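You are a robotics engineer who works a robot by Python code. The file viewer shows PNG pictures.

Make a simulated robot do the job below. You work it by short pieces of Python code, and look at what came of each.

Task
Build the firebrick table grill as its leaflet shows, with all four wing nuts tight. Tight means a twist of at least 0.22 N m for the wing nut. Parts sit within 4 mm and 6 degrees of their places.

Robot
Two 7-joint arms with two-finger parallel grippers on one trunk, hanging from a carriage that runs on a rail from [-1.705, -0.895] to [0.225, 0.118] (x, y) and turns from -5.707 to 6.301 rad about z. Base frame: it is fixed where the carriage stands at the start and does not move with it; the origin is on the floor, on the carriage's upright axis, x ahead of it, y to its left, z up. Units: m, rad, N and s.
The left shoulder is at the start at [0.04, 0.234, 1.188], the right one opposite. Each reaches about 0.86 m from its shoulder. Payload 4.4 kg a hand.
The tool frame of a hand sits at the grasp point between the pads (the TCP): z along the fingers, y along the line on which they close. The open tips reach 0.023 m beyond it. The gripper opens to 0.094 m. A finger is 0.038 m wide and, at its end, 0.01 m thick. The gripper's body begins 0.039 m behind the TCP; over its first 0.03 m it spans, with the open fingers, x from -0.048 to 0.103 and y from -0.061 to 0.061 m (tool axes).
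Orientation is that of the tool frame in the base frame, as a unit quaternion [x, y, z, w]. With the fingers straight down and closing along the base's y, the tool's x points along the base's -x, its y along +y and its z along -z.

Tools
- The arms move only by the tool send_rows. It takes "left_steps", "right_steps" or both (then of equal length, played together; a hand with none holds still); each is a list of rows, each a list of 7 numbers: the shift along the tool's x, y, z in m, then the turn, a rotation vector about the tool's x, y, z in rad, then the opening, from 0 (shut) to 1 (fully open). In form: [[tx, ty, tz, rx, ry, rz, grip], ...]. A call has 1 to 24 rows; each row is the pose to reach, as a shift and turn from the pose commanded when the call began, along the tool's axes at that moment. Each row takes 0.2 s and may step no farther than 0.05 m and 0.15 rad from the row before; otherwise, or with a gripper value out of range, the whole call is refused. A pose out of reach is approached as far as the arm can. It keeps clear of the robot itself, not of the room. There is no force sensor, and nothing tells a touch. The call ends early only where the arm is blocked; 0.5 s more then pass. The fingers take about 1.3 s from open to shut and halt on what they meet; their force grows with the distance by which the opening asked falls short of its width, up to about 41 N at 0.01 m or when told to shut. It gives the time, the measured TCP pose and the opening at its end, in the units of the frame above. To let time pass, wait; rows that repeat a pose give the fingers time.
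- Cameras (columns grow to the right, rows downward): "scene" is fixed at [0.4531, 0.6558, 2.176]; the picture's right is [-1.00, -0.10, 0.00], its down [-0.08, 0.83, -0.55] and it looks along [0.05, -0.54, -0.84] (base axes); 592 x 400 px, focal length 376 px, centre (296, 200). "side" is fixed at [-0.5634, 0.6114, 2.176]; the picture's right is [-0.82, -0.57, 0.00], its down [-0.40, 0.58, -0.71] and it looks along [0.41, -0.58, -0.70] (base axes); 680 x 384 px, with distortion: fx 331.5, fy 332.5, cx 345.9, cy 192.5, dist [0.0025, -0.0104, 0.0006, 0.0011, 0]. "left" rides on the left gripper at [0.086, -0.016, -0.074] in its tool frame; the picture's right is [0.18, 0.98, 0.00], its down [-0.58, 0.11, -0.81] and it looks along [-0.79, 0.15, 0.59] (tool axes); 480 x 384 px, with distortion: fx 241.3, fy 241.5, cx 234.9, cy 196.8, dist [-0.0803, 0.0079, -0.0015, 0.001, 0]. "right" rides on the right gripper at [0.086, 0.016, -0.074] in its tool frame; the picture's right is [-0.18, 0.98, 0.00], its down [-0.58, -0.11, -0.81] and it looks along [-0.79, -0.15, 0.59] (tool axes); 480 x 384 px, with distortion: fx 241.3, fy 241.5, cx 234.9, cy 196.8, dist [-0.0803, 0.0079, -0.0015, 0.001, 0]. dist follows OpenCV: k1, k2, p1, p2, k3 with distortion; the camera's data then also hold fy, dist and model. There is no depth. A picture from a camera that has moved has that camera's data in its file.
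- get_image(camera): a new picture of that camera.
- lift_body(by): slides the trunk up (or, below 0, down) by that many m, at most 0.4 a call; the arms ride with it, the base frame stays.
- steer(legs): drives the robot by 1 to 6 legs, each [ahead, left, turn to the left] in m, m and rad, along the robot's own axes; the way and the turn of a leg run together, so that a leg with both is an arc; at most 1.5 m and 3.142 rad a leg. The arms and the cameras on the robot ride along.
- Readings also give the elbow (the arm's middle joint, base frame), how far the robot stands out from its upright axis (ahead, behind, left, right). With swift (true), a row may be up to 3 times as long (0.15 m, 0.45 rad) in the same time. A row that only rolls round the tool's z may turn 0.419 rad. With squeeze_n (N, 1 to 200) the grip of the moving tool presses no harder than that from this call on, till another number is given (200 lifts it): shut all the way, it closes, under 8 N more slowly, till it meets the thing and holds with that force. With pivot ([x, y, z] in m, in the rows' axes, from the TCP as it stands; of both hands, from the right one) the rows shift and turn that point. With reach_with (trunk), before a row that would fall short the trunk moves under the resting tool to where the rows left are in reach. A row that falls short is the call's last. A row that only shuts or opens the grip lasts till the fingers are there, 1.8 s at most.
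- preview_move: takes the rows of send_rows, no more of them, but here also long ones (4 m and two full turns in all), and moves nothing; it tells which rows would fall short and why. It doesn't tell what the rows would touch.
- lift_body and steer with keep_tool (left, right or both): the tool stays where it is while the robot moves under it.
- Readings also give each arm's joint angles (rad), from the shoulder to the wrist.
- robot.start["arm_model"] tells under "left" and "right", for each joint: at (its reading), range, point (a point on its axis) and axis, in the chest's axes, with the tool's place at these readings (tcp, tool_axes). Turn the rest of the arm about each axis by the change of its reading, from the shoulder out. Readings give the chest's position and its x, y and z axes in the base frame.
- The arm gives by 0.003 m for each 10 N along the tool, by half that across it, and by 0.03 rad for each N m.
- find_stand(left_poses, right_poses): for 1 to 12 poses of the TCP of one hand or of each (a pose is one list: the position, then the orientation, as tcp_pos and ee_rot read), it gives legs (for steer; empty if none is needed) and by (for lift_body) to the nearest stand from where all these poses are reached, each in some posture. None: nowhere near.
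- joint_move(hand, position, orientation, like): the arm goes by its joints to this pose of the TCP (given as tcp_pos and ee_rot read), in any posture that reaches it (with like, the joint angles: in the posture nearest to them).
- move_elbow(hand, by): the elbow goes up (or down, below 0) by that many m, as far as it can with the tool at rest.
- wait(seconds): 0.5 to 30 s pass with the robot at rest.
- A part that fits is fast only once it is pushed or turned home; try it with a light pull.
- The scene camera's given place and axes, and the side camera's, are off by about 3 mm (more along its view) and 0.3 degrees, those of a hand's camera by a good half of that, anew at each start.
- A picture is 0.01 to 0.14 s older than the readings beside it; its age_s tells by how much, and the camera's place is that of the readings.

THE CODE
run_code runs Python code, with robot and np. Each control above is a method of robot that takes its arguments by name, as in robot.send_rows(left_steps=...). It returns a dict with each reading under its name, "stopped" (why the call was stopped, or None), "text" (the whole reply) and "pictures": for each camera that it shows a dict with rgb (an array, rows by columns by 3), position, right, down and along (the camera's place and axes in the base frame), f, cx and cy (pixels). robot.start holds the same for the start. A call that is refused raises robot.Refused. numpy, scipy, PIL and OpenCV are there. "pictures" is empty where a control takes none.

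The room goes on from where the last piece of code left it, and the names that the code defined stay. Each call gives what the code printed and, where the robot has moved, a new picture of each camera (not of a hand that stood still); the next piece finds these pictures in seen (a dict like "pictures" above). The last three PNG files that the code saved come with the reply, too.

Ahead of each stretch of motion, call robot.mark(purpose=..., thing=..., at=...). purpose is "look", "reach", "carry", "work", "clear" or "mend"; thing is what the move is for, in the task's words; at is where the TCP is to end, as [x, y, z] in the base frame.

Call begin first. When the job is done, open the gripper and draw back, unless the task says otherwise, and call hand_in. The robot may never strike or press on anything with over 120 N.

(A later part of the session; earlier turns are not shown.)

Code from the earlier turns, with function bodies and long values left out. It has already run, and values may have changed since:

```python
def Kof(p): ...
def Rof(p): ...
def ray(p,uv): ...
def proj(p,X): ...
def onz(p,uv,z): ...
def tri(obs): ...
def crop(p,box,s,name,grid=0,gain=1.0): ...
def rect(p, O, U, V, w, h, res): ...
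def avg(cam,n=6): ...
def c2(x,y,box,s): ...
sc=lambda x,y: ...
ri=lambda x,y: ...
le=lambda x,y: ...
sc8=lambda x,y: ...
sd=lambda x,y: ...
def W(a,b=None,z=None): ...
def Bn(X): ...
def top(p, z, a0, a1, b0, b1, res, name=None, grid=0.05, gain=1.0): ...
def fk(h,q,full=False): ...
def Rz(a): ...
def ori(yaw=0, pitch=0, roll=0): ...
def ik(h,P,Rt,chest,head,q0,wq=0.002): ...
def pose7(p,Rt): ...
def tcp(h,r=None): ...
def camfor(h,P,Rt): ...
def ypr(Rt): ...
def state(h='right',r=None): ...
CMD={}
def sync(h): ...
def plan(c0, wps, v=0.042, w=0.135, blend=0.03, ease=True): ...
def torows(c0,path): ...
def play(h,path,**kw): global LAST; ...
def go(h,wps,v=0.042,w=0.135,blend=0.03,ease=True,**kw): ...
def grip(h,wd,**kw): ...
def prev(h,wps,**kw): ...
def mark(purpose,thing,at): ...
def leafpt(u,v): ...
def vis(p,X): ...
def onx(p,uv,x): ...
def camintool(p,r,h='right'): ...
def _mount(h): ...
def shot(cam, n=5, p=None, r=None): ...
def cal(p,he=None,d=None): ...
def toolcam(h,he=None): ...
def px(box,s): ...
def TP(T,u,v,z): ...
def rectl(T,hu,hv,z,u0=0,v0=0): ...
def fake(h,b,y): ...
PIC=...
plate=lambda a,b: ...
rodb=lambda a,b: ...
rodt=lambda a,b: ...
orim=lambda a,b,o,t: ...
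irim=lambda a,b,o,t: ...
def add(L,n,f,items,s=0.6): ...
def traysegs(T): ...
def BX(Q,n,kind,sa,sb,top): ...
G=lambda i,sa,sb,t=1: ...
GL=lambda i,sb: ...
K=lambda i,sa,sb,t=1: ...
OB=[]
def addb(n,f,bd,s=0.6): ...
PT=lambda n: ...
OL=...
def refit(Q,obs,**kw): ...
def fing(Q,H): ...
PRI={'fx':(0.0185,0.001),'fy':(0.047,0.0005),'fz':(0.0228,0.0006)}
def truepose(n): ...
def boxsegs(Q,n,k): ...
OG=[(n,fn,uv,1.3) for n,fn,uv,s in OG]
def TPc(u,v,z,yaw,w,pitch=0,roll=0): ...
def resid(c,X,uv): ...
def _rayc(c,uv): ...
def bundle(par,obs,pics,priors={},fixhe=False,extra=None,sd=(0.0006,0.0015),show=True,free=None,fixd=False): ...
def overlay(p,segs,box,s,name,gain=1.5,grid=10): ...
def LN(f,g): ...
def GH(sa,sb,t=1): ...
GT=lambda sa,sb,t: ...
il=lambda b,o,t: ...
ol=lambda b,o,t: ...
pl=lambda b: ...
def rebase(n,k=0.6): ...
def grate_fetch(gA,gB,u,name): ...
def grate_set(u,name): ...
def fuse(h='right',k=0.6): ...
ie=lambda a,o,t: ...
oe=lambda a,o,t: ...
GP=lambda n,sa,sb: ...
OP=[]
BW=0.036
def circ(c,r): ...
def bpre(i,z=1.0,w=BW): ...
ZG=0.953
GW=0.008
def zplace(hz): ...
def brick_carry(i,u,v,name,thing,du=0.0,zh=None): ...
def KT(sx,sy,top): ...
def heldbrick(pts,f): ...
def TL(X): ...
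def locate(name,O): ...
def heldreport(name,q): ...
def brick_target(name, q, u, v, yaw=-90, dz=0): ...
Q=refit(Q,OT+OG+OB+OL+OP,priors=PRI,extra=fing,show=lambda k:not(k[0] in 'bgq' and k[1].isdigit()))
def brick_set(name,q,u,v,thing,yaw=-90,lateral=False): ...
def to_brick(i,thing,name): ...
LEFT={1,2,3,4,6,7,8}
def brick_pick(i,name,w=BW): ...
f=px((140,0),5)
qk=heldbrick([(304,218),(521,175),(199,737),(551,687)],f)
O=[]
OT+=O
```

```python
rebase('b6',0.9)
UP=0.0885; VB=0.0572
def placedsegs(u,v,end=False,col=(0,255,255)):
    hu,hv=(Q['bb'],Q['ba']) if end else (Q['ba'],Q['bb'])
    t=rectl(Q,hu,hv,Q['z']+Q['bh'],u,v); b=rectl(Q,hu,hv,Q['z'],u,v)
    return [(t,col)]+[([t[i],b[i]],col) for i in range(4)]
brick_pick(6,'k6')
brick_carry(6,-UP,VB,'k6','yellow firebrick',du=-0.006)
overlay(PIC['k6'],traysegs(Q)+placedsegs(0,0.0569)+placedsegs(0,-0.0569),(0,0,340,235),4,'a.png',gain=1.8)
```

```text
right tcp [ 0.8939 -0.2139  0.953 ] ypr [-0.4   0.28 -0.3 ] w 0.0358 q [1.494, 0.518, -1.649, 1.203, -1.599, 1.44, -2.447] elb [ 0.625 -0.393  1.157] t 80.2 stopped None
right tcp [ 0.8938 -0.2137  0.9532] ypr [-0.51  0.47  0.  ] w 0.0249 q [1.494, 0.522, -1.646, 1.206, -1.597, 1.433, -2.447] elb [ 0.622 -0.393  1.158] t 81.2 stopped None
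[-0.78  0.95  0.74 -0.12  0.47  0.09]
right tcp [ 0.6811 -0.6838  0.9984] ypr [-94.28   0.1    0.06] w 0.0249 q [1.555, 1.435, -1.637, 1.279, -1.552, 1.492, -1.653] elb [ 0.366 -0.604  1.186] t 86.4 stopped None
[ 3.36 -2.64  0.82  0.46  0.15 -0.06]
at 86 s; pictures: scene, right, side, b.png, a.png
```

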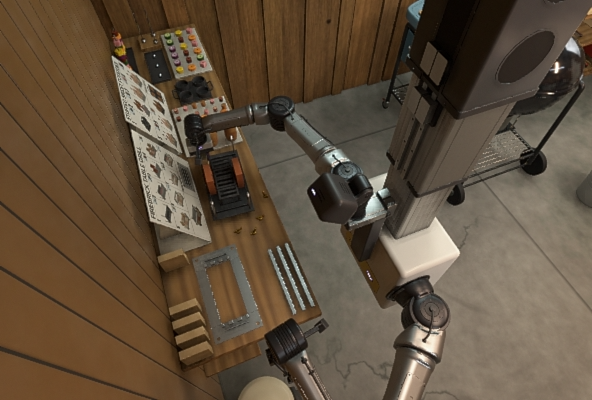

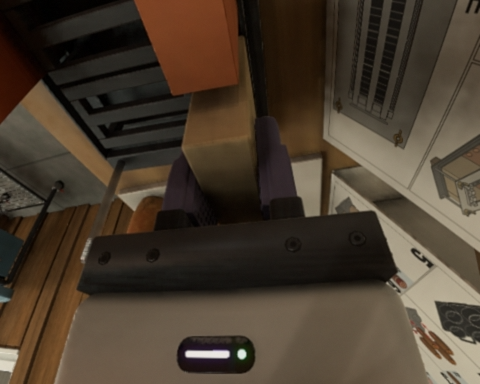

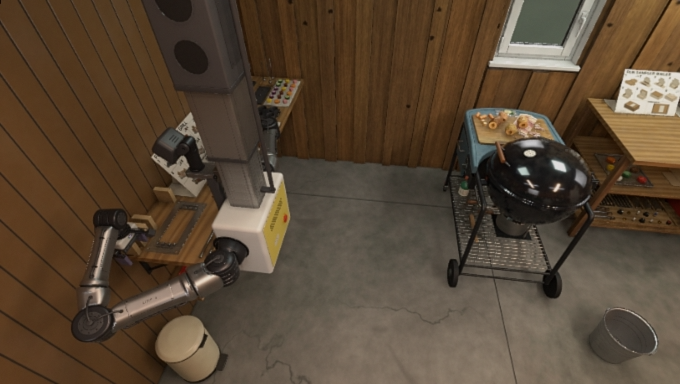

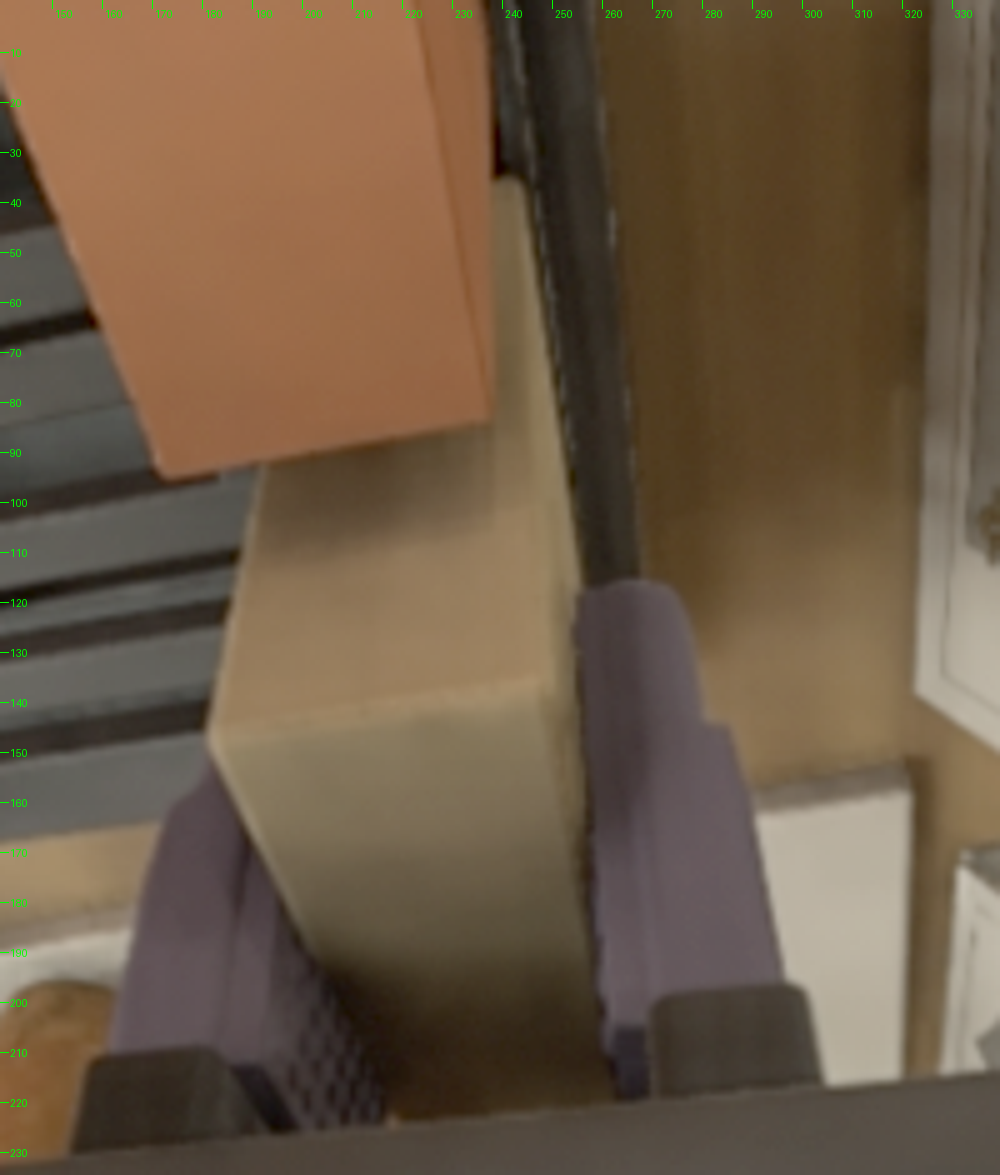

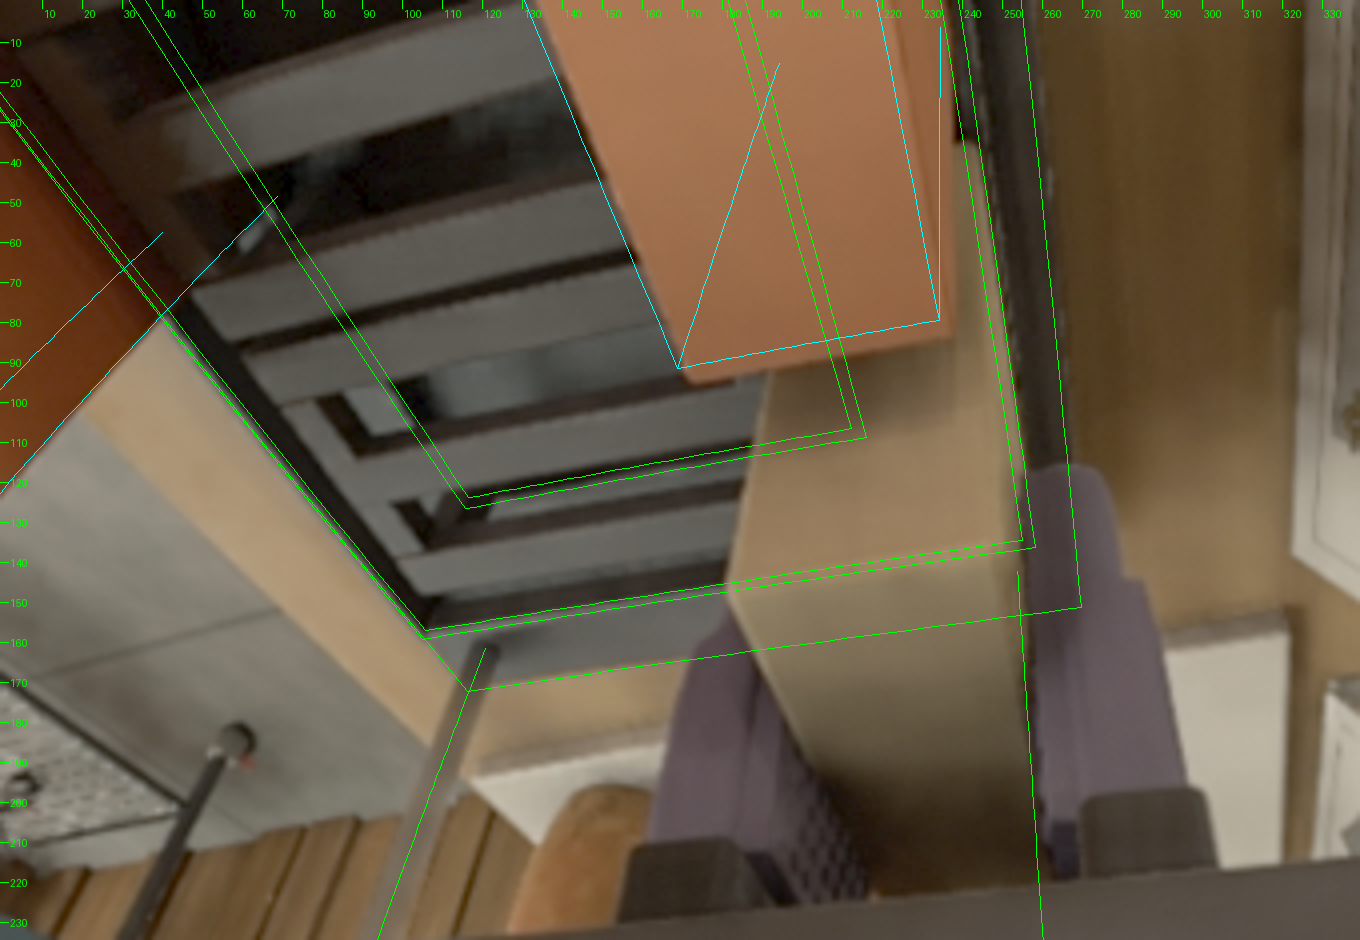

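```python
def PB(n,su,sv,top=1,end=False):
    def f(Q):
        du,dv=(su*Q['bb'],sv*Q['ba']) if end else (su*Q['ba'],sv*Q['bb'])
        return TP(Q,Q[n+'u']+du+dv*Q[n+'r'],Q[n+'v']+dv-du*Q[n+'r'],Q['z']+top*Q['bh'])
    return f
def newpb(n,u,v): Q.update({n+'u':u,n+'v':v,n+'r':0.0}); PRI.update({n+'u':(u,0.0015),n+'v':(v,0.001),n+'r':(0,0.008)})
newpb('RB',0,0.0569); newpb('RF',0,-0.0569)
f=px((140,0),5)
qk=heldbrick([None,(519,176),(206,743),(548,683)],f)
pe=lambda a:LN(plate(a,1),plate(a,-1))
O=[]; add(O,'k6',f,[(PB('RB',-1,-1),(163,481)),(PB('RB',-1,1),(494,419)),(LN(PB('RB',-1,1),PB('RB',1,1)),(420,20)),(LN(PB('RB',-1,-1),PB('RB',1,-1)),(20,130)),(ol(1,1,1),(520,20)),(ol(1,1,1),(575,480)),(pl(1),(600,100)),(pl(1),(637,500))],0.7)
add(O,'k6',px((0,0),4),[(pl(-1),(200,365)),(pl(-1),(400,622)),(orim(-1,-1,0,1),(428,628)),(oe(-1,0,1),(600,607)),(pe(-1),(600,672)),(rodb(-1,-1),(487,652)),(LN(rodb(-1,-1),rodt(-1,-1)),(385,900)),(LN(PB('RF',-1,-1,1),PB('RF',-1,-1,0)),(20,470)),(LN(PB('RF',-1,-1,1),PB('RF',-1,-1,0)),(140,340))],0.8)
add(O,'k7o',px((340,0),5),[(PB('RB',-1,-1),(418,1160)),(PB('RB',-1,1),(620,1134)),(LN(PB('RB',-1,-1),PB('RB',1,-1)),(680,860)),(LN(PB('RB',1,-1,1),PB('RB',1,-1,0)),(600,215)),(LN(PB('RB',-1,-1,1),PB('RB',-1,-1,0)),(270,860))],0.8)
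add(O,'k7o',px((80,0),4),[(pl(-1),(352,20)),(pl(-1),(440,290)),(ol(-1,0,1),(425,20)),(ol(-1,0,1),(474,190)),(PB('RF',1,-1),(398,592)),(PB('RF',1,1),(682,550)),(PB('RF',1,1,0),(657,140)),(oe(-1,0,1),(1000,834))],0.8)
add(O,'k5o',px((80,0),4),[(pl(1),(740,20)),(pl(1),(772,420)),(ol(1,1,1),(668,20)),(ol(1,1,1),(720,420)),(PB('RB',1,-1),(408,602)),(PB('RB',1,1),(686,562)),(PB('RB',1,1,0),(657,153)),(pl(-1),(20,630)),(pl(-1),(220,845))],0.8)
OT+=O
SH=lambda k:not(k[0] in 'bgqfLh' and (k[1].isdigit() or k[0] in 'fLh'))
Q=refit(Q,OT+OG+OB+OL+OP,priors=PRI,extra=fing,show=SH)
heldreport('k6',qk); print(rebase('k6',0))
```

```text
kx -0.0068(0.4), ky -0.0002(0.2), kz -0.0117(0.7), kr 0.0005(3.0), kp 0.0124(4.9), kw -0.0007(2.0)
rms px 0.51 worst [('toolright', 1, array([-0.4, -0.8])), ('toolright', 2, array([0.6, 0.6])), ('toolright', 0, array([-0. ,  0.1]))]
A 0.6287(0.3), B -0.5873(0.5), yaw -0.0852(1.7), z 0.9042(0.9), pu 0.1640(0.5), pv 0.0820(0.3), ru 0.1502(0.4), rv 0.0681(0.3), rh 0.1052(0.6), ou 0.1334(0.4), ov 0.0708(0.2), oh 0.0097(0.4), iu 0.1032(0.4), iv 0.0413(0.2), ih 0.0067(0.4), t 0.0024(0.1), zt 0.8781(0.9), ga 0.0390(0.2), gb 0.0243(0.2), gh 0.0381(0.3), ba 0.0438(0.1), bb 0.0124(0.1), bh 0.0866(0.3), RBu -0.0010(0.5), RBv 0.0569(0.3), RBr 0.0035(3.6), RFu -0.0029(0.5), RFv -0.0538(0.6), RFr 0.1031(12.8)
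rms px 0.56 worst [('k7o', 116, array([2.1, 5.5])), ('k6', 104, array([2.2, 0. ])), ('l1', 253, array([0.6, 2.2])), ('k6', 99, array([2., 0.]))]
left [-0.9 -0.1  1.5 -1.   0.2 -1.1]
right [ 3.4  1.1 -1.5 -0.4 -2.4  2.3]
scene [-1.4  1.   1.5 -0.6  2.1  2.7]
bottom near [-52.4  59.3  19.6]
bottom far [-139.6   60.1   18.6]
top near [-53.3  59.5 106.1]
top far [-140.5   60.3  105.2]
[ 2.43 -1.72  0.44  0.4   0.1  -0.07]
at 86 s; pictures: none, as the robot has not moved
```

```python
idx=[i for i,o in enumerate(OT) if o[0]=='k6'][-2:]
for i in idx: OT[i]=(OT[i][0],LN(PB('RF',-1,1,1),PB('RF',-1,1,0)),OT[i][2],OT[i][3])
Q['RFr']=0; Q['RFv']=-0.057
Q=refit(Q,OT+OG+OB+OL+OP,priors=PRI,extra=fing,show=SH)
heldreport('k6',qk); print(rebase('k6',0))
```

```text
A 0.6289(0.3), B -0.5872(0.5), yaw -0.0842(1.7), z 0.9047(0.8), pu 0.1641(0.5), pv 0.0819(0.2), ru 0.1504(0.4), rv 0.0680(0.3), rh 0.1050(0.6), ou 0.1335(0.4), ov 0.0707(0.2), oh 0.0096(0.4), iu 0.1033(0.4), iv 0.0412(0.2), ih 0.0065(0.4), t 0.0024(0.1), zt 0.8785(0.9), ga 0.0389(0.2), gb 0.0243(0.2), gh 0.0379(0.3), ba 0.0436(0.1), bb 0.0123(0.1), bh 0.0867(0.3), RBu -0.0008(0.5), RBv 0.0570(0.2), RBr 0.0013(3.4), RFu -0.0002(0.4), RFv -0.0582(0.4), RFr 0.0006(6.8)
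rms px 0.48 worst [('l1', 253, array([0.6, 2.1])), ('l0', 141, array([-0.1,  1.9])), ('k6', 104, array([1.8, 0. ])), ('r0', 235, array([0.6, 1.7]))]
left [-0.9 -0.1  1.4 -1.   0.1 -1. ]
right [ 3.6  1.  -1.5 -0.7 -3.5  1.5]
scene [-1.4  0.8  1.1 -0.8  2.3  3.2]
bottom near [-53.1  59.1  18.4]
bottom far [-140.3   60.    17.6]
top near [-54.   59.3 105. ]
top far [-141.1   60.3  104.1]
[ 2.47 -2.27 -0.16  0.52  0.16 -0.1 ]
at 86 s; pictures: none, as the robot has not moved
```

```python
rebase('k6',0.95)
t=brick_target('k6',qk,-0.0884,0.0570,dz=0.0125)
go('right',t,v=0.008)
PIC['k6b']=shot('right'); print(rebase('k6b',0)); heldreport('k6b',qk)
def pbsegs(n,end=False,col=(0,255,255)):
    c=[(1,1),(1,-1),(-1,-1),(-1,1),(1,1)]
    return [([PB(n,a,b,1,end)(Q) for a,b in c],col)]+[([PB(n,a,b,1,end)(Q),PB(n,a,b,0,end)(Q)],col) for a,b in c[:4]]
overlay(PIC['k6b'],traysegs(Q)+pbsegs('RB'),(80,0,300,190),6,'a.png',gain=1.8)
crop(PIC['k6b'],(80,0,300,190),6,'b.png',grid=10,gain=1.8)
```

```text
right tcp [ 0.6783 -0.673   0.9938] ypr [-94.95   0.7    0.19] w 0.0249 q [1.545, 1.45, -1.641, 1.337, -1.564, 1.473, -1.602] elb [ 0.363 -0.602  1.183] t 87.3 stopped None
[ 0.21  0.28  2.05 -0.02 -0.04  0.24]
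bottom near [-44.5  57.5  14.6]
bottom far [-131.6   57.5   14.5]
top near [-44.5  57.2 101.1]
top far [-131.7   57.1  101.1]
at 87 s; pictures: scene, right, side, a.png, b.png
```

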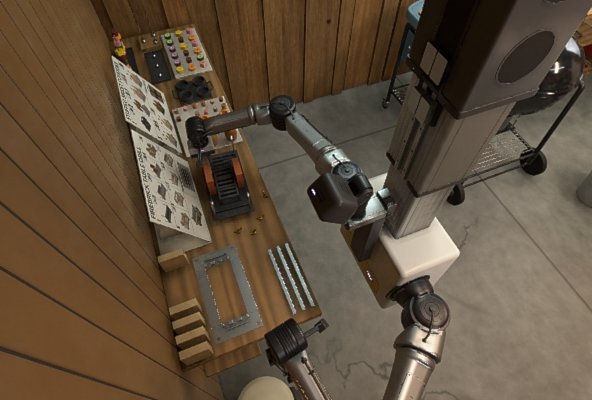

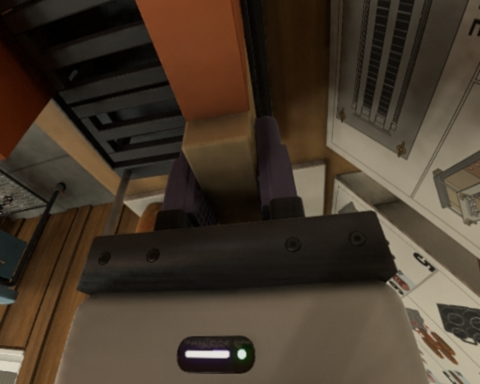

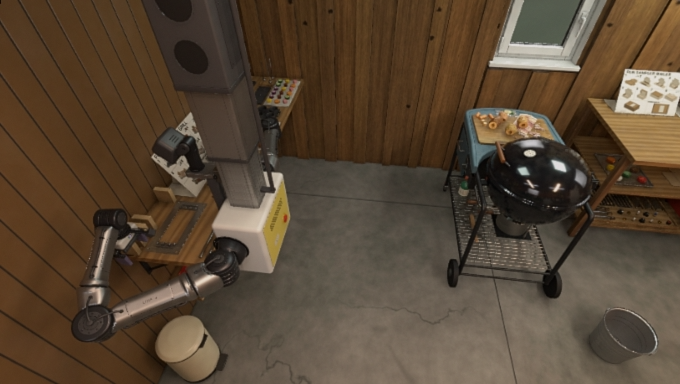

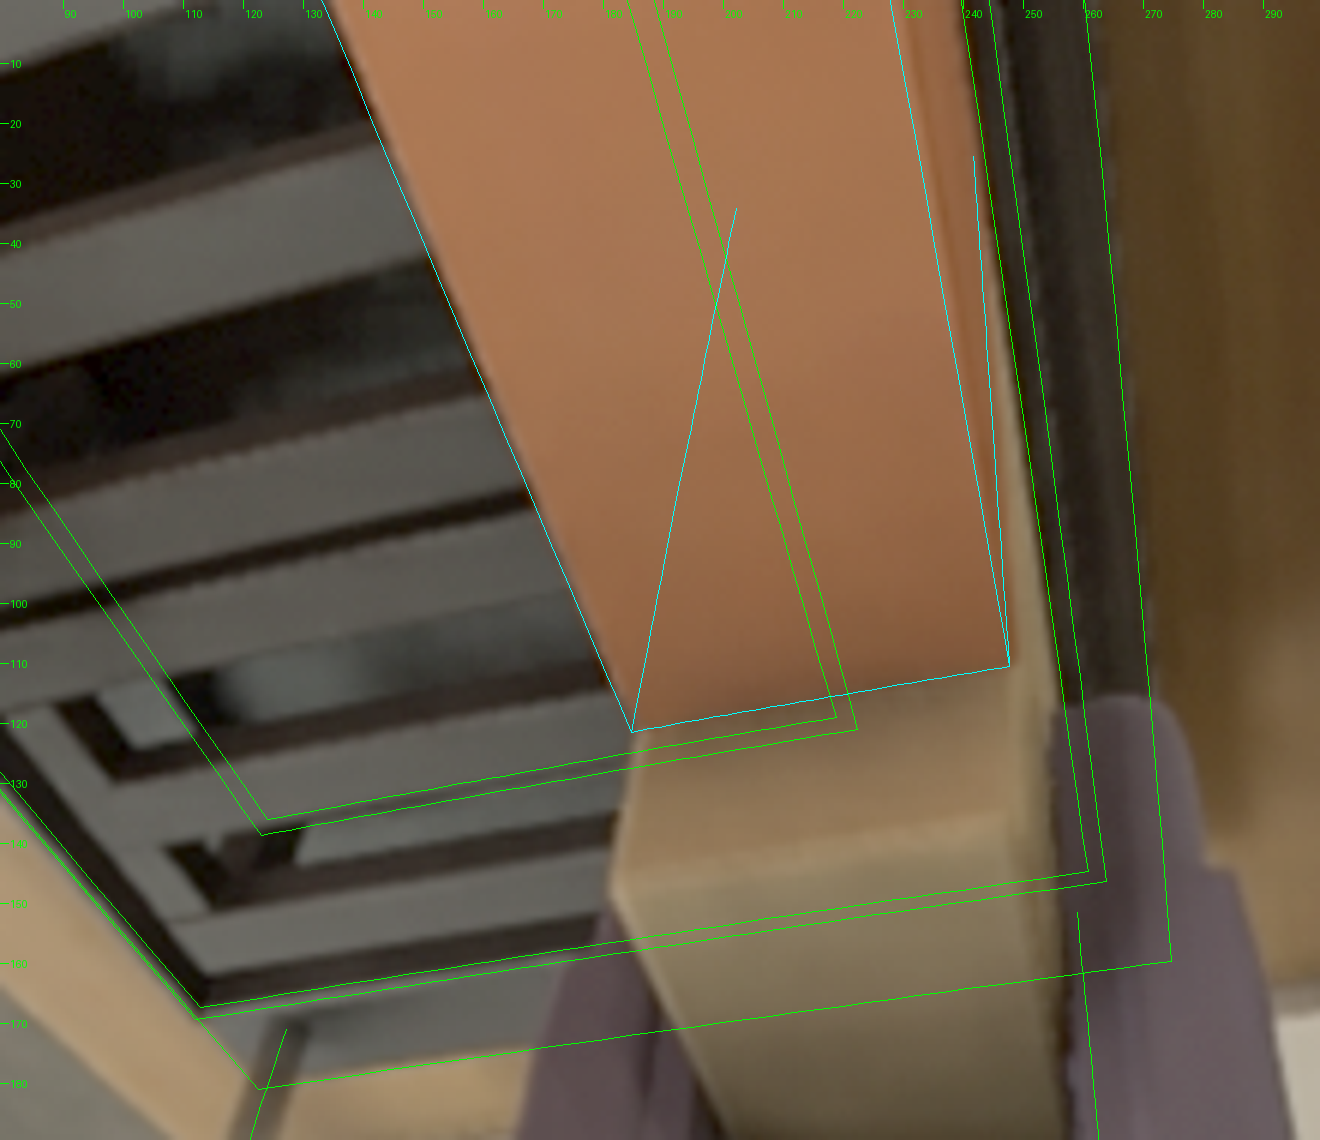

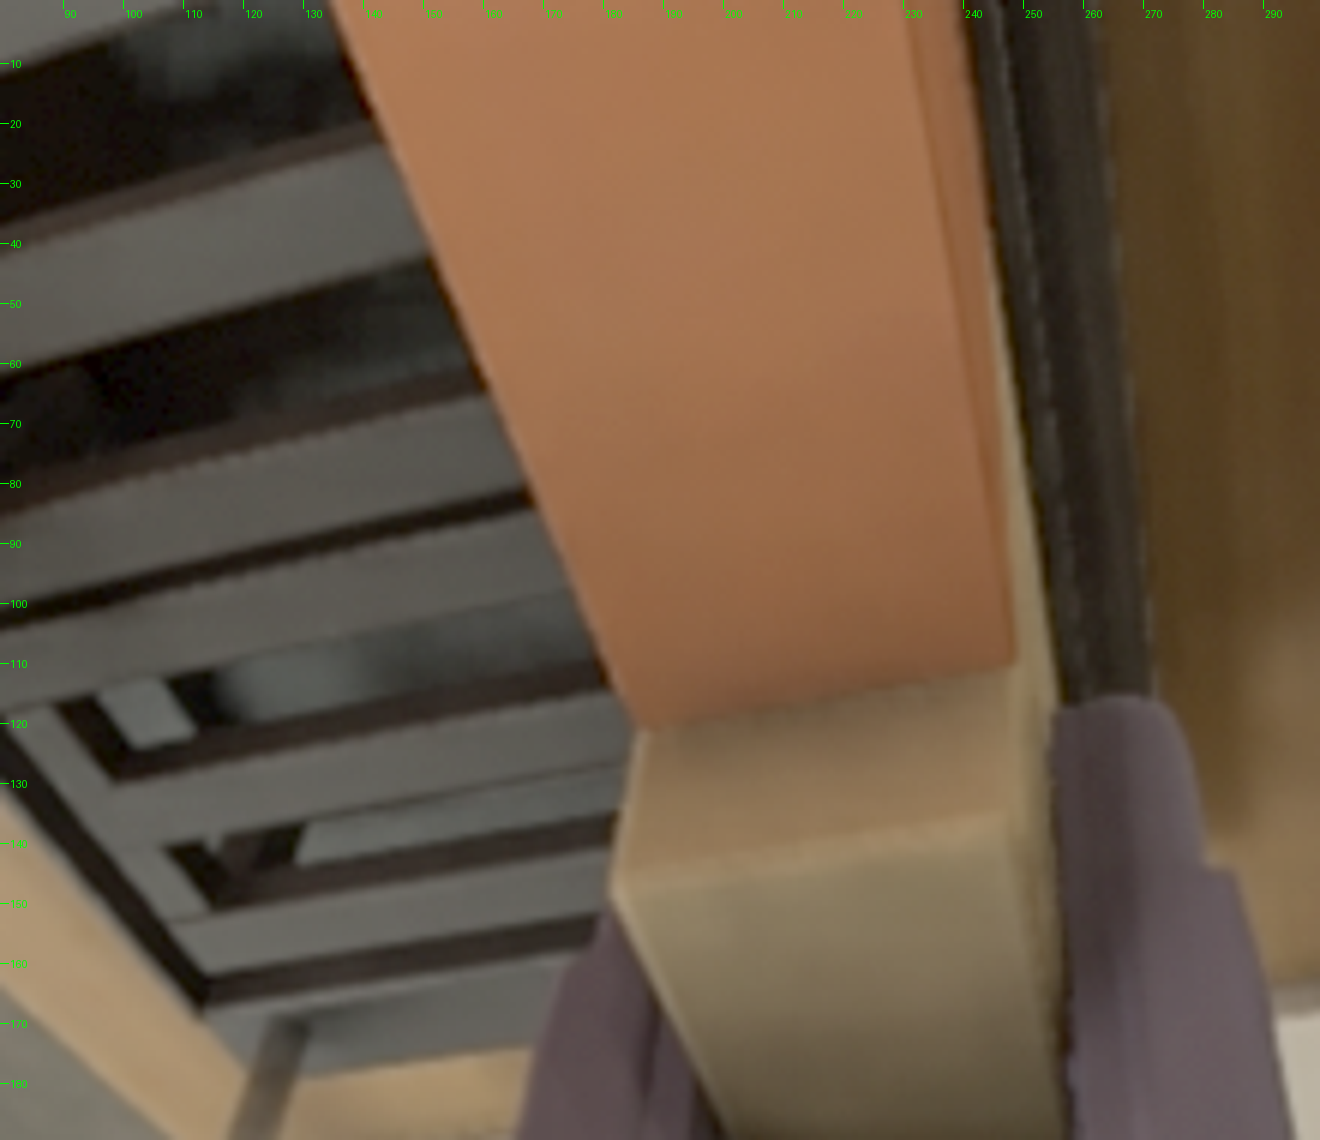

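```python
O=[]; add(O,'k6b',px((80,0),6),[(PB('RB',-1,-1),(637,732)),(PB('RB',-1,1),(1016,662)),(LN(PB('RB',-1,1),PB('RB',1,1)),(907,20)),(LN(PB('RB',-1,-1),PB('RB',1,-1)),(343,20)),(ol(1,1,1),(1008,60)),(ol(1,1,1),(1078,620)),(pl(1),(1103,100)),(pl(1),(1150,620)),(orim(-1,-1,0,1),(203,1008)),(pe(-1),(450,1058)),(pl(-1),(60,860))],0.8)
locate('k6b',O); heldreport('k6b',qk)
def brick_down(name,q,thing,du=0,dv=0):
    rebase(name,0.0)
    z=heldreport(name,q)[2]
    t=CMD['right'].copy(); t[:3]+=TP(Q,du,dv,0)-TP(Q,0,0,0); t[2]-=z+0.0005
    go('right',t,v=0.008)
    PIC[name+'d']=shot('right'); zz=heldreport(name+'d',q)[2]
    if zz>0.003:
        crop(PIC[name+'d'],(140,0,340,235),5,'c.png',grid=10,gain=1.8); raise RuntimeError('held up')
    c=CMD['right'].copy(); c[2]+=0.06
    mark('clear',thing,c)
    grip('right',BW)
    PIC[name+'o']=shot('right'); print('open',rebase(name+'o',0.8))
    overlay(PIC[name+'o'],traysegs(Q),(80,0,400,235),4,'c.png',gain=1.8)
brick_down('k6b',qk,'yellow firebrick',dv=0.0003)
to_brick(4,'yellow firebrick','b4')
```

```text
rms px 0.28 worst [('k6b', 4, array([-0.7,  0. ])), ('k6b', 9, array([0.5, 0. ])), ('k6b', 10, array([0.4, 0. ])), ('k6b', 0, array([ 0.2, -0.4]))]
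d [-0.44 -0.42 -0.17 -0.21  0.34  0.15]
bottom near [-44.7  56.9  14.4]
bottom far [-131.8   56.9   14.3]
top near [-44.7  56.6 101. ]
top far [-131.9   56.6  100.9]
bottom near [-44.7  56.9  14.4]
bottom far [-131.8   56.9   14.3]
top near [-44.7  56.6 101. ]
top far [-131.9   56.6  100.9]
right tcp [ 0.6787 -0.6739  0.9793] ypr [-95.26   0.57  -0.03] w 0.0249 q [1.517, 1.445, -1.649, 1.326, -1.553, 1.44, -1.602] elb [ 0.362 -0.603  1.185] t 88.4 stopped None
bottom near [-45.   57.    0.4]
bottom far [-132.1   56.4    0.1]
top near [-45.2  57.   86.9]
top far [-132.3   56.5   86.7]
right tcp [ 0.6784 -0.6737  0.9793] ypr [-95.26   0.51   0.06] w 0.0358 q [1.517, 1.447, -1.649, 1.332, -1.555, 1.436, -1.599] elb [ 0.361 -0.604  1.186] t 89.1 stopped None
open [-0.88 -0.04  2.66 -0.37 -0.16  0.08]
right tcp [ 0.8961 -0.1181  0.999 ] ypr [0.43 0.03 0.11] w 0.0358 q [1.555, 0.34, -1.625, 1.148, -1.559, 1.508, -2.342] elb [ 0.647 -0.332  1.182] t 93.6 stopped None
[ 1.03 -0.9  -2.79  0.1   0.09  0.06]
at 94 s; pictures: scene, right, side, c.png, a.png
```

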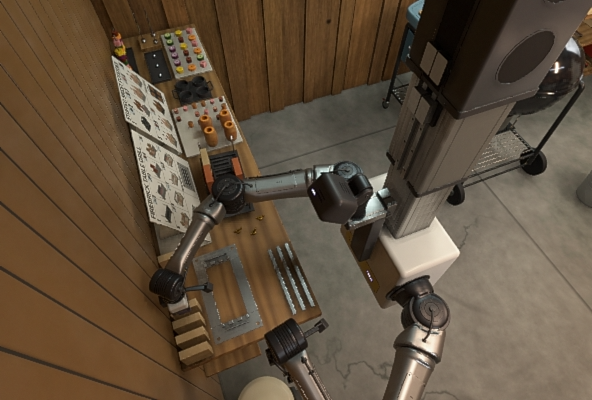

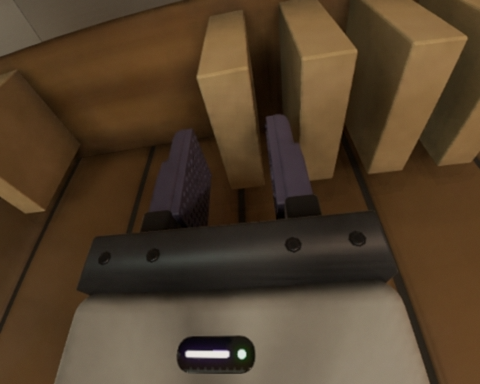

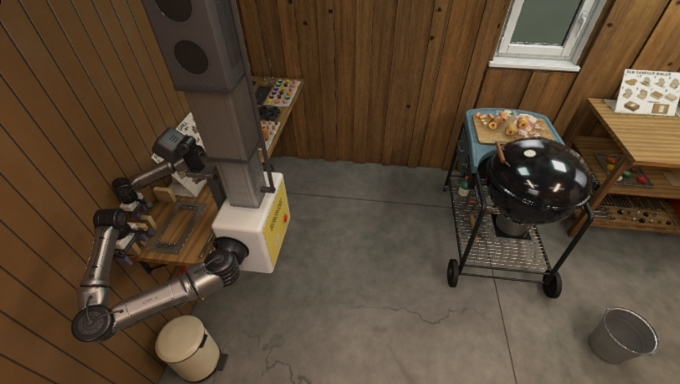

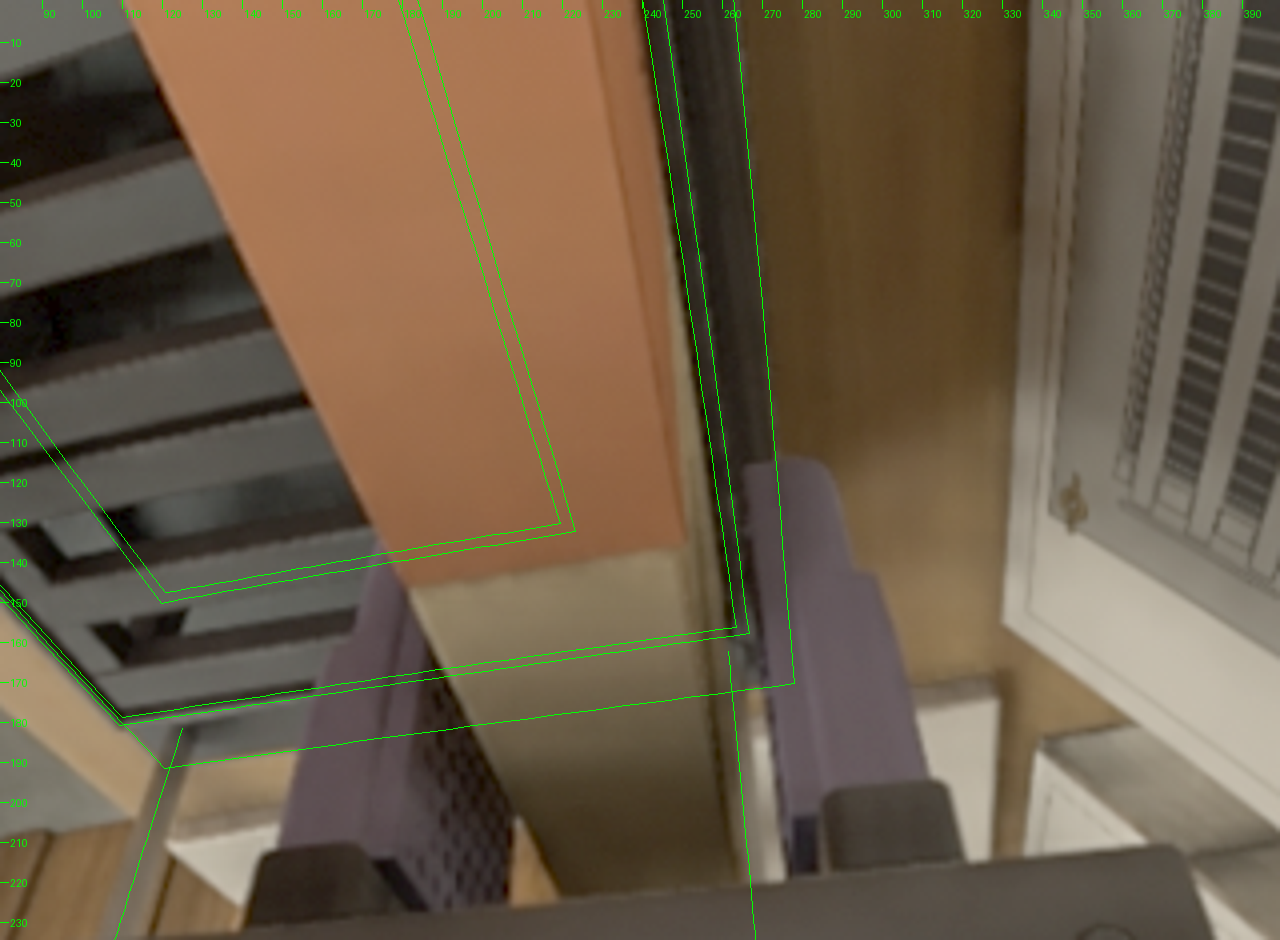

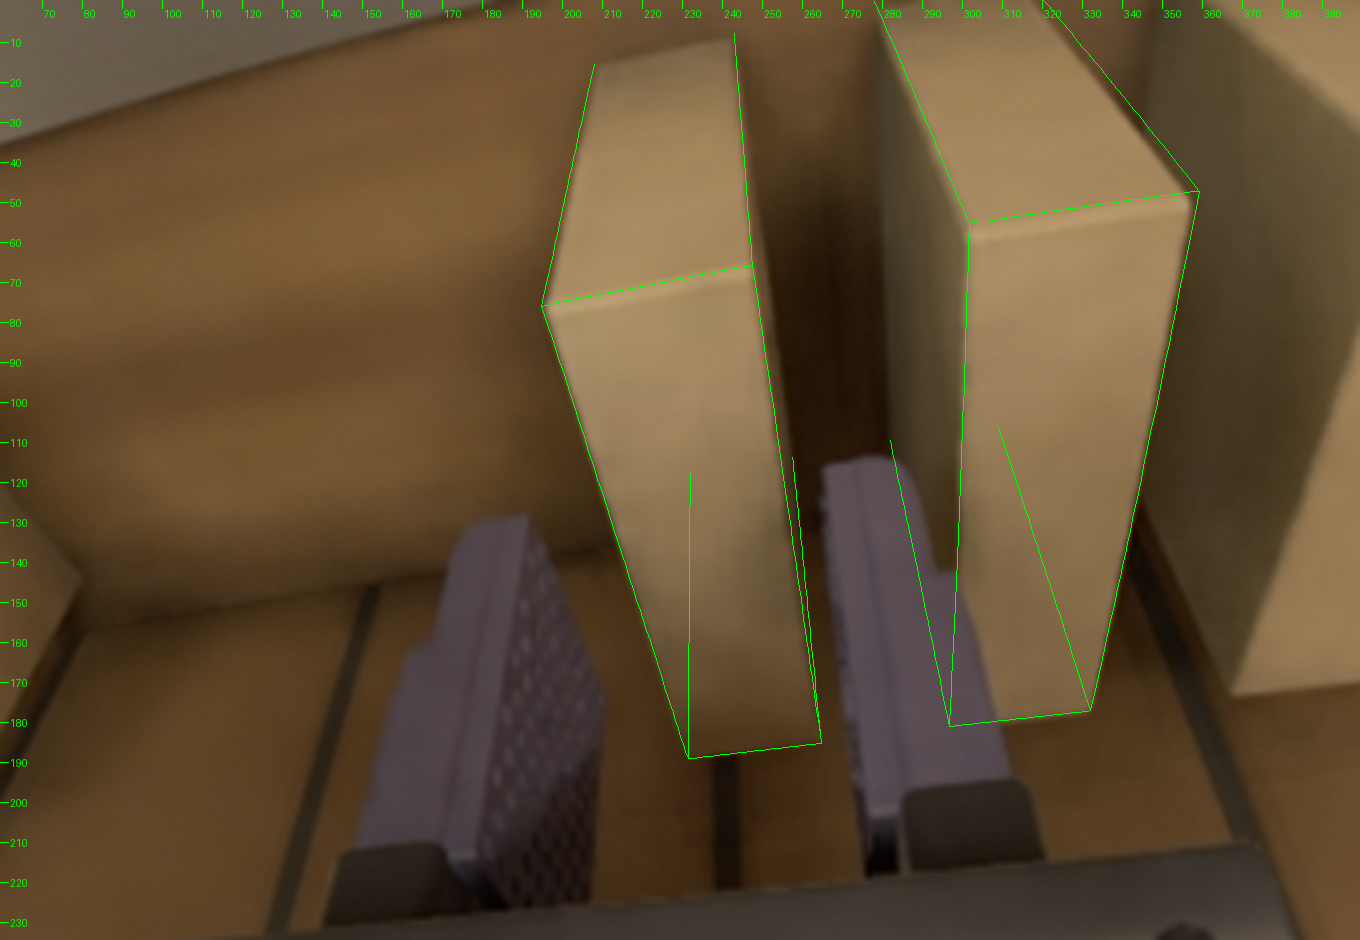

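```python
rebase('b4',0.9)
brick_pick(4,'k4')
brick_carry(4,-UP,-VB,'k4','yellow firebrick',du=-0.006)
overlay(PIC['k4'],traysegs(Q)+pbsegs('RB')+pbsegs('RF'),(120,0,480,235),4,'a.png',gain=1.8)
```

```text
right tcp [ 0.8939 -0.117   0.9541] ypr [ 0.21  0.08 -0.14] w 0.0358 q [1.491, 0.332, -1.648, 1.133, -1.597, 1.447, -2.342] elb [ 0.649 -0.324  1.157] t 94.7 stopped None
right tcp [ 0.8934 -0.1163  0.9544] ypr [ 0.21  0.08 -0.14] w 0.0246 q [1.491, 0.333, -1.648, 1.138, -1.597, 1.445, -2.339] elb [ 0.646 -0.327  1.158] t 95.4 stopped None
[-2.17  1.29  1.89 -0.    0.04 -0.11]
right tcp [ 0.5648 -0.6709  1.0007] ypr [-95.01   0.22  -0.13] w 0.0245 q [1.778, 1.765, -1.806, 1.663, -1.616, 1.545, -1.583] elb [ 0.243 -0.609  1.171] t 100.8 stopped None
[ 0.38  0.33  2.6  -0.15  0.17 -0.11]
at 101 s; pictures: scene, right, side, b.png, a.png
```

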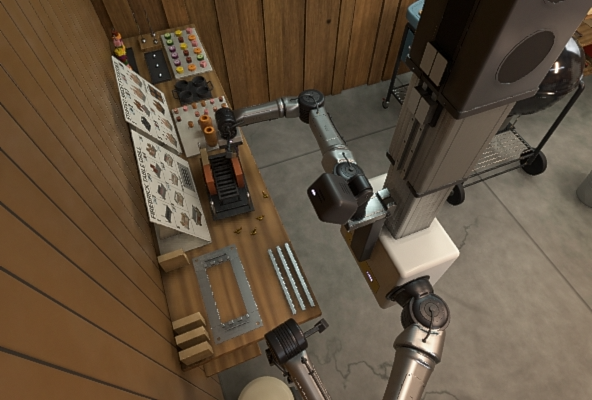

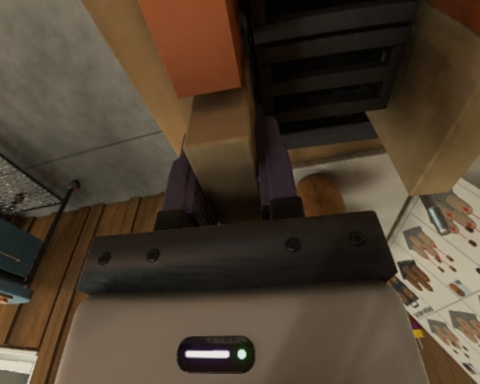

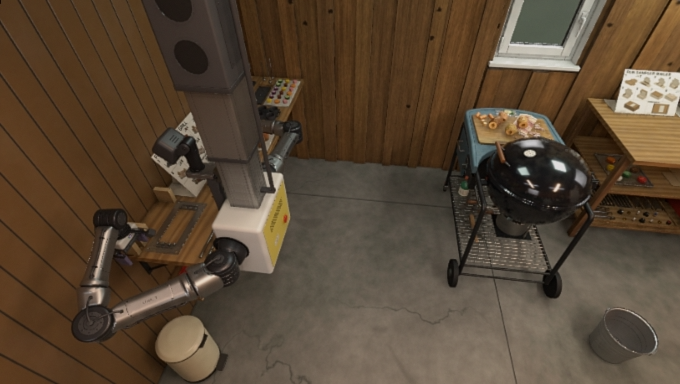

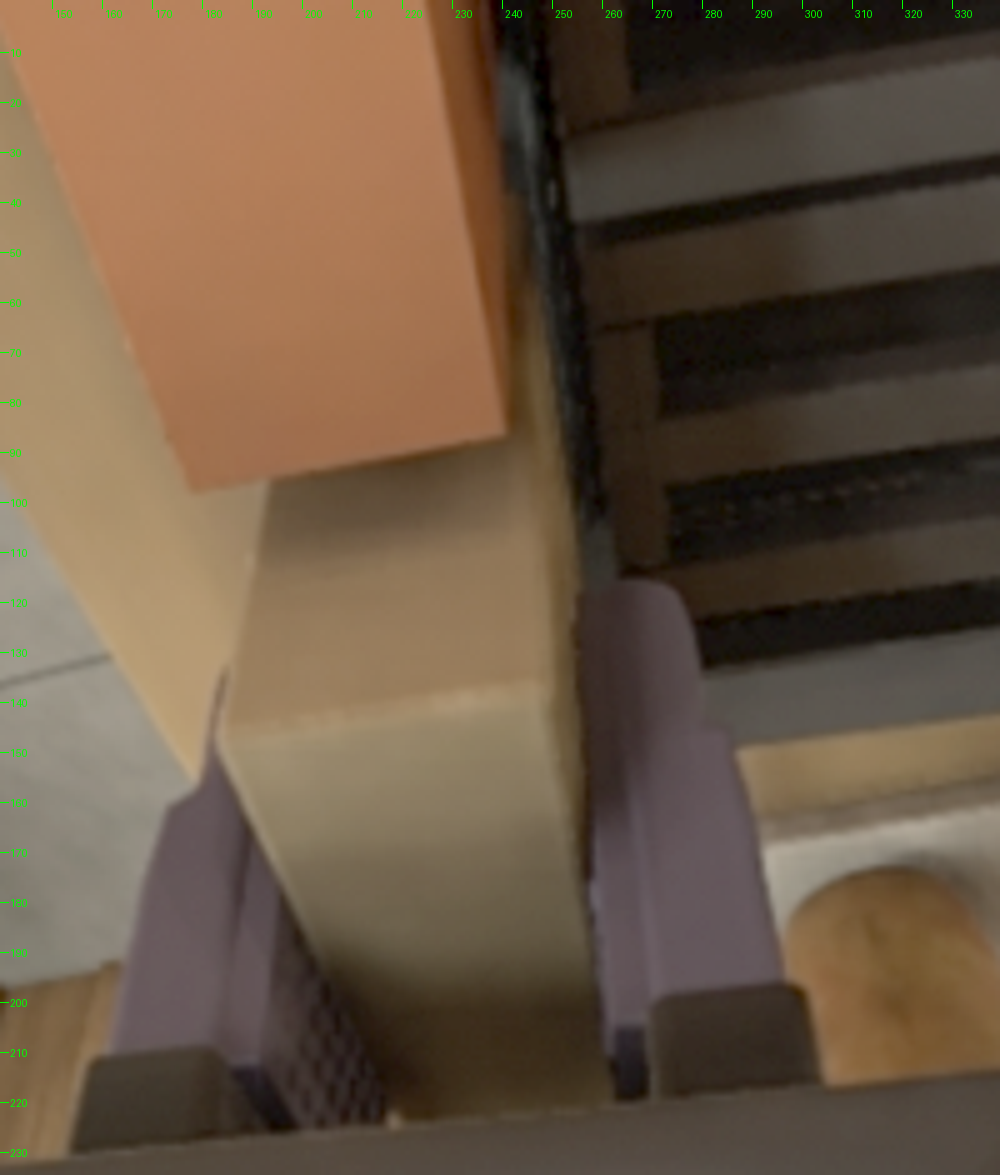

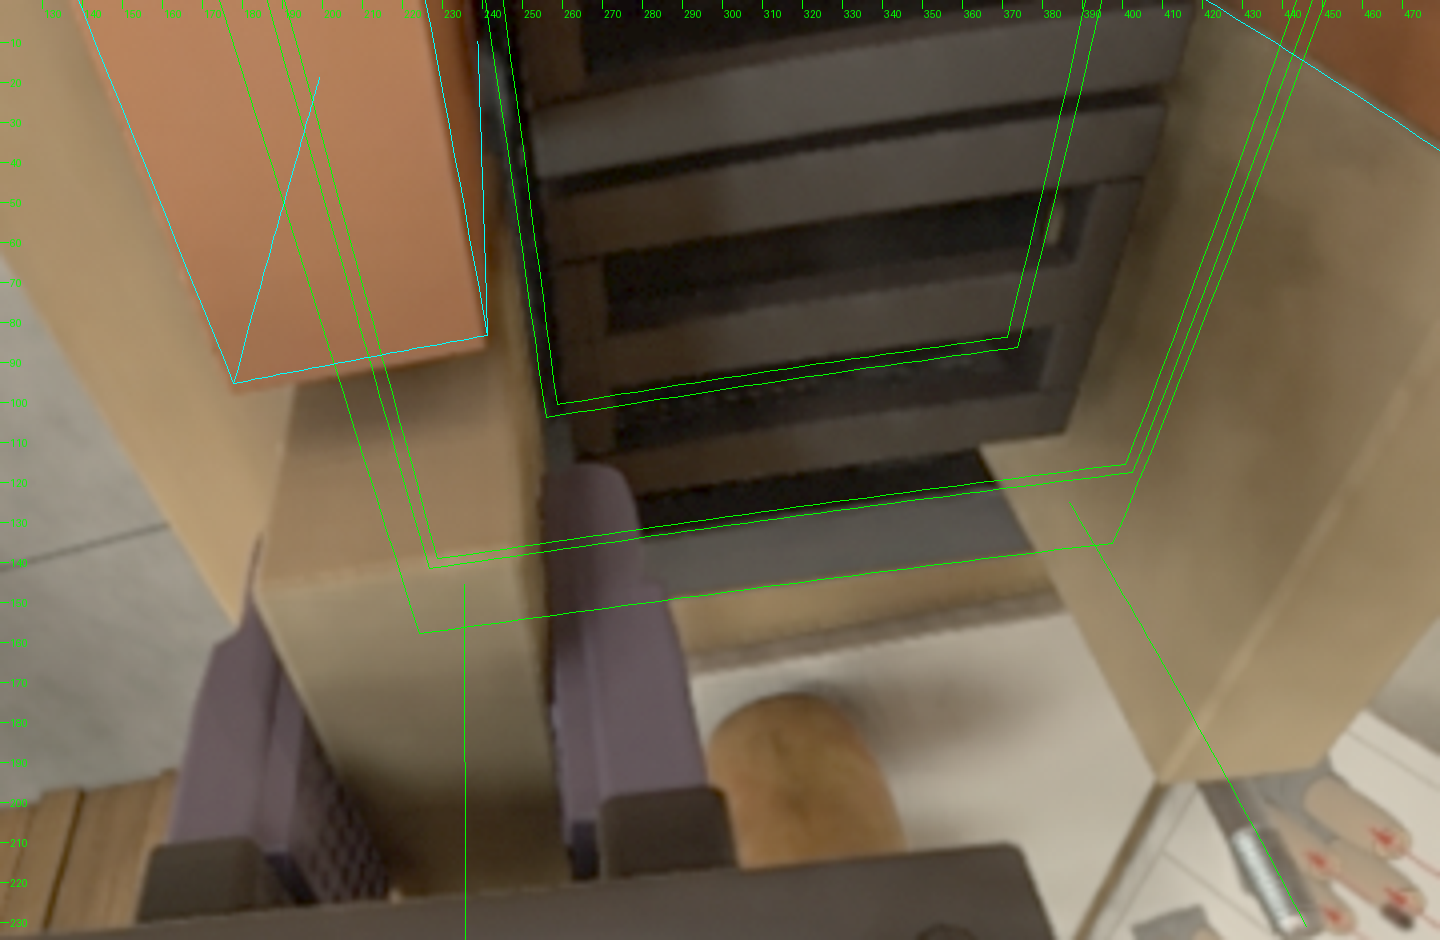

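```python
f=px((140,0),5)
qk=heldbrick([None,(520,190),(215,741),(549,684)],f)
newpb('YB2',-0.0885,0.057)
O=[]; add(O,'k4',f,[(PB('RF',-1,-1),(190,494)),(PB('RF',-1,1),(508,433)),(LN(PB('RF',-1,1),PB('RF',1,1)),(430,20)),(LN(PB('RF',-1,-1),PB('RF',1,-1)),(18,60)),(oe(-1,0,1),(720,667)),(oe(-1,0,1),(980,628)),(pe(-1),(760,745)),(pe(-1),(980,716))],0.7)
add(O,'k4',px((120,0),4),[(PB('YB2',-1,-1),(1160,784)),(PB('YB2',-1,1),(1328,764)),(LN(PB('YB2',-1,-1,1),PB('YB2',-1,-1,0)),(990,468)),(LN(PB('YB2',-1,-1),PB('YB2',1,-1)),(1400,420)),(LN(PB('RB',-1,-1,1),PB('RB',-1,-1,0)),(1400,120)),(rodt(-1,1),(1300,925))],0.9)
OT+=O
Q=refit(Q,OT+OG+OB+OL+OP,priors=PRI,extra=fing,show=SH)
heldreport('k4',qk); print(rebase('k4',0))
```

```text
kx -0.0080(0.5), ky -0.0002(0.2), kz -0.0109(0.8), kr 0.0013(3.1), kp 0.0023(5.1), kw -0.0006(2.0)
rms px 0.54 worst [('toolright', 2, array([0.8, 0.5])), ('toolright', 1, array([-0.8, -0.5])), ('toolright', 0, array([0.1, 0.1]))]
A 0.6289(0.3), B -0.5873(0.5), yaw -0.0844(1.6), z 0.9048(0.8), pu 0.1639(0.5), pv 0.0819(0.2), ru 0.1504(0.4), rv 0.0679(0.3), rh 0.1046(0.5), ou 0.1336(0.3), ov 0.0707(0.2), oh 0.0098(0.4), iu 0.1034(0.3), iv 0.0412(0.2), ih 0.0065(0.4), t 0.0024(0.1), zt 0.8784(0.9), ga 0.0390(0.2), gb 0.0243(0.2), gh 0.0380(0.3), ba 0.0436(0.1), bb 0.0123(0.1), bh 0.0869(0.3), RBu -0.0005(0.4), RBv 0.0571(0.2), RBr 0.0033(3.3), RFu -0.0003(0.4), RFv -0.0583(0.3), RFr -0.0033(4.4), YB2u -0.0879(0.8), YB2v 0.0577(0.5), YB2r -0.0046(6.9)
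rms px 0.49 worst [('l1', 267, array([0.6, 2.2])), ('l0', 155, array([-0.2,  1.9])), ('k6', 104, array([1.8, 0. ])), ('r0', 249, array([0.6, 1.7]))]
left [-0.8 -0.   1.2 -1.   0.2 -1.1]
right [ 3.8  1.  -1.5 -0.7 -4.   1.3]
scene [-1.4  0.8  1.1 -0.8  2.3  3.2]
bottom near [-52.4 -57.3  19.4]
bottom far [-139.6  -57.5   19.6]
top near [-52.2 -57.  106.1]
top far [-139.5  -57.2  106.2]
[ 0.32  0.55  2.24 -0.17  0.21 -0.07]
at 101 s; pictures: none, as the robot has not moved
```

```python
def brick_near(name,q,u,v,segs,box=(120,0,400,200),s=5):
    rebase(name,0.95)
    go('right',brick_target(name,q,u,v,dz=0.0125),v=0.008)
    PIC[name+'b']=shot('right'); print(rebase(name+'b',0)); heldreport(name+'b',q)
    overlay(PIC[name+'b'],traysegs(Q)+segs,box,s,'a.png',gain=1.8)
    crop(PIC[name+'b'],box,s,'b.png',grid=10,gain=1.8)
brick_near('k4',qk,-0.0882,-0.0571,pbsegs('RF'))
```

```text
right tcp [ 0.5658 -0.6621  0.9937] ypr [-94.85   0.25   0.03] w 0.0245 q [1.768, 1.765, -1.815, 1.688, -1.616, 1.525, -1.559] elb [ 0.242 -0.607  1.172] t 101.7 stopped None
[ 0.5   0.57  0.81  0.06  0.08 -0.09]
bottom near [-44.1 -56.8  13.3]
bottom far [-131.3  -56.7   13.4]
top near [-44.  -56.7  99.9]
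top far [-131.2  -56.6  100.1]
at 102 s; pictures: scene, right, side, a.png, b.png
```

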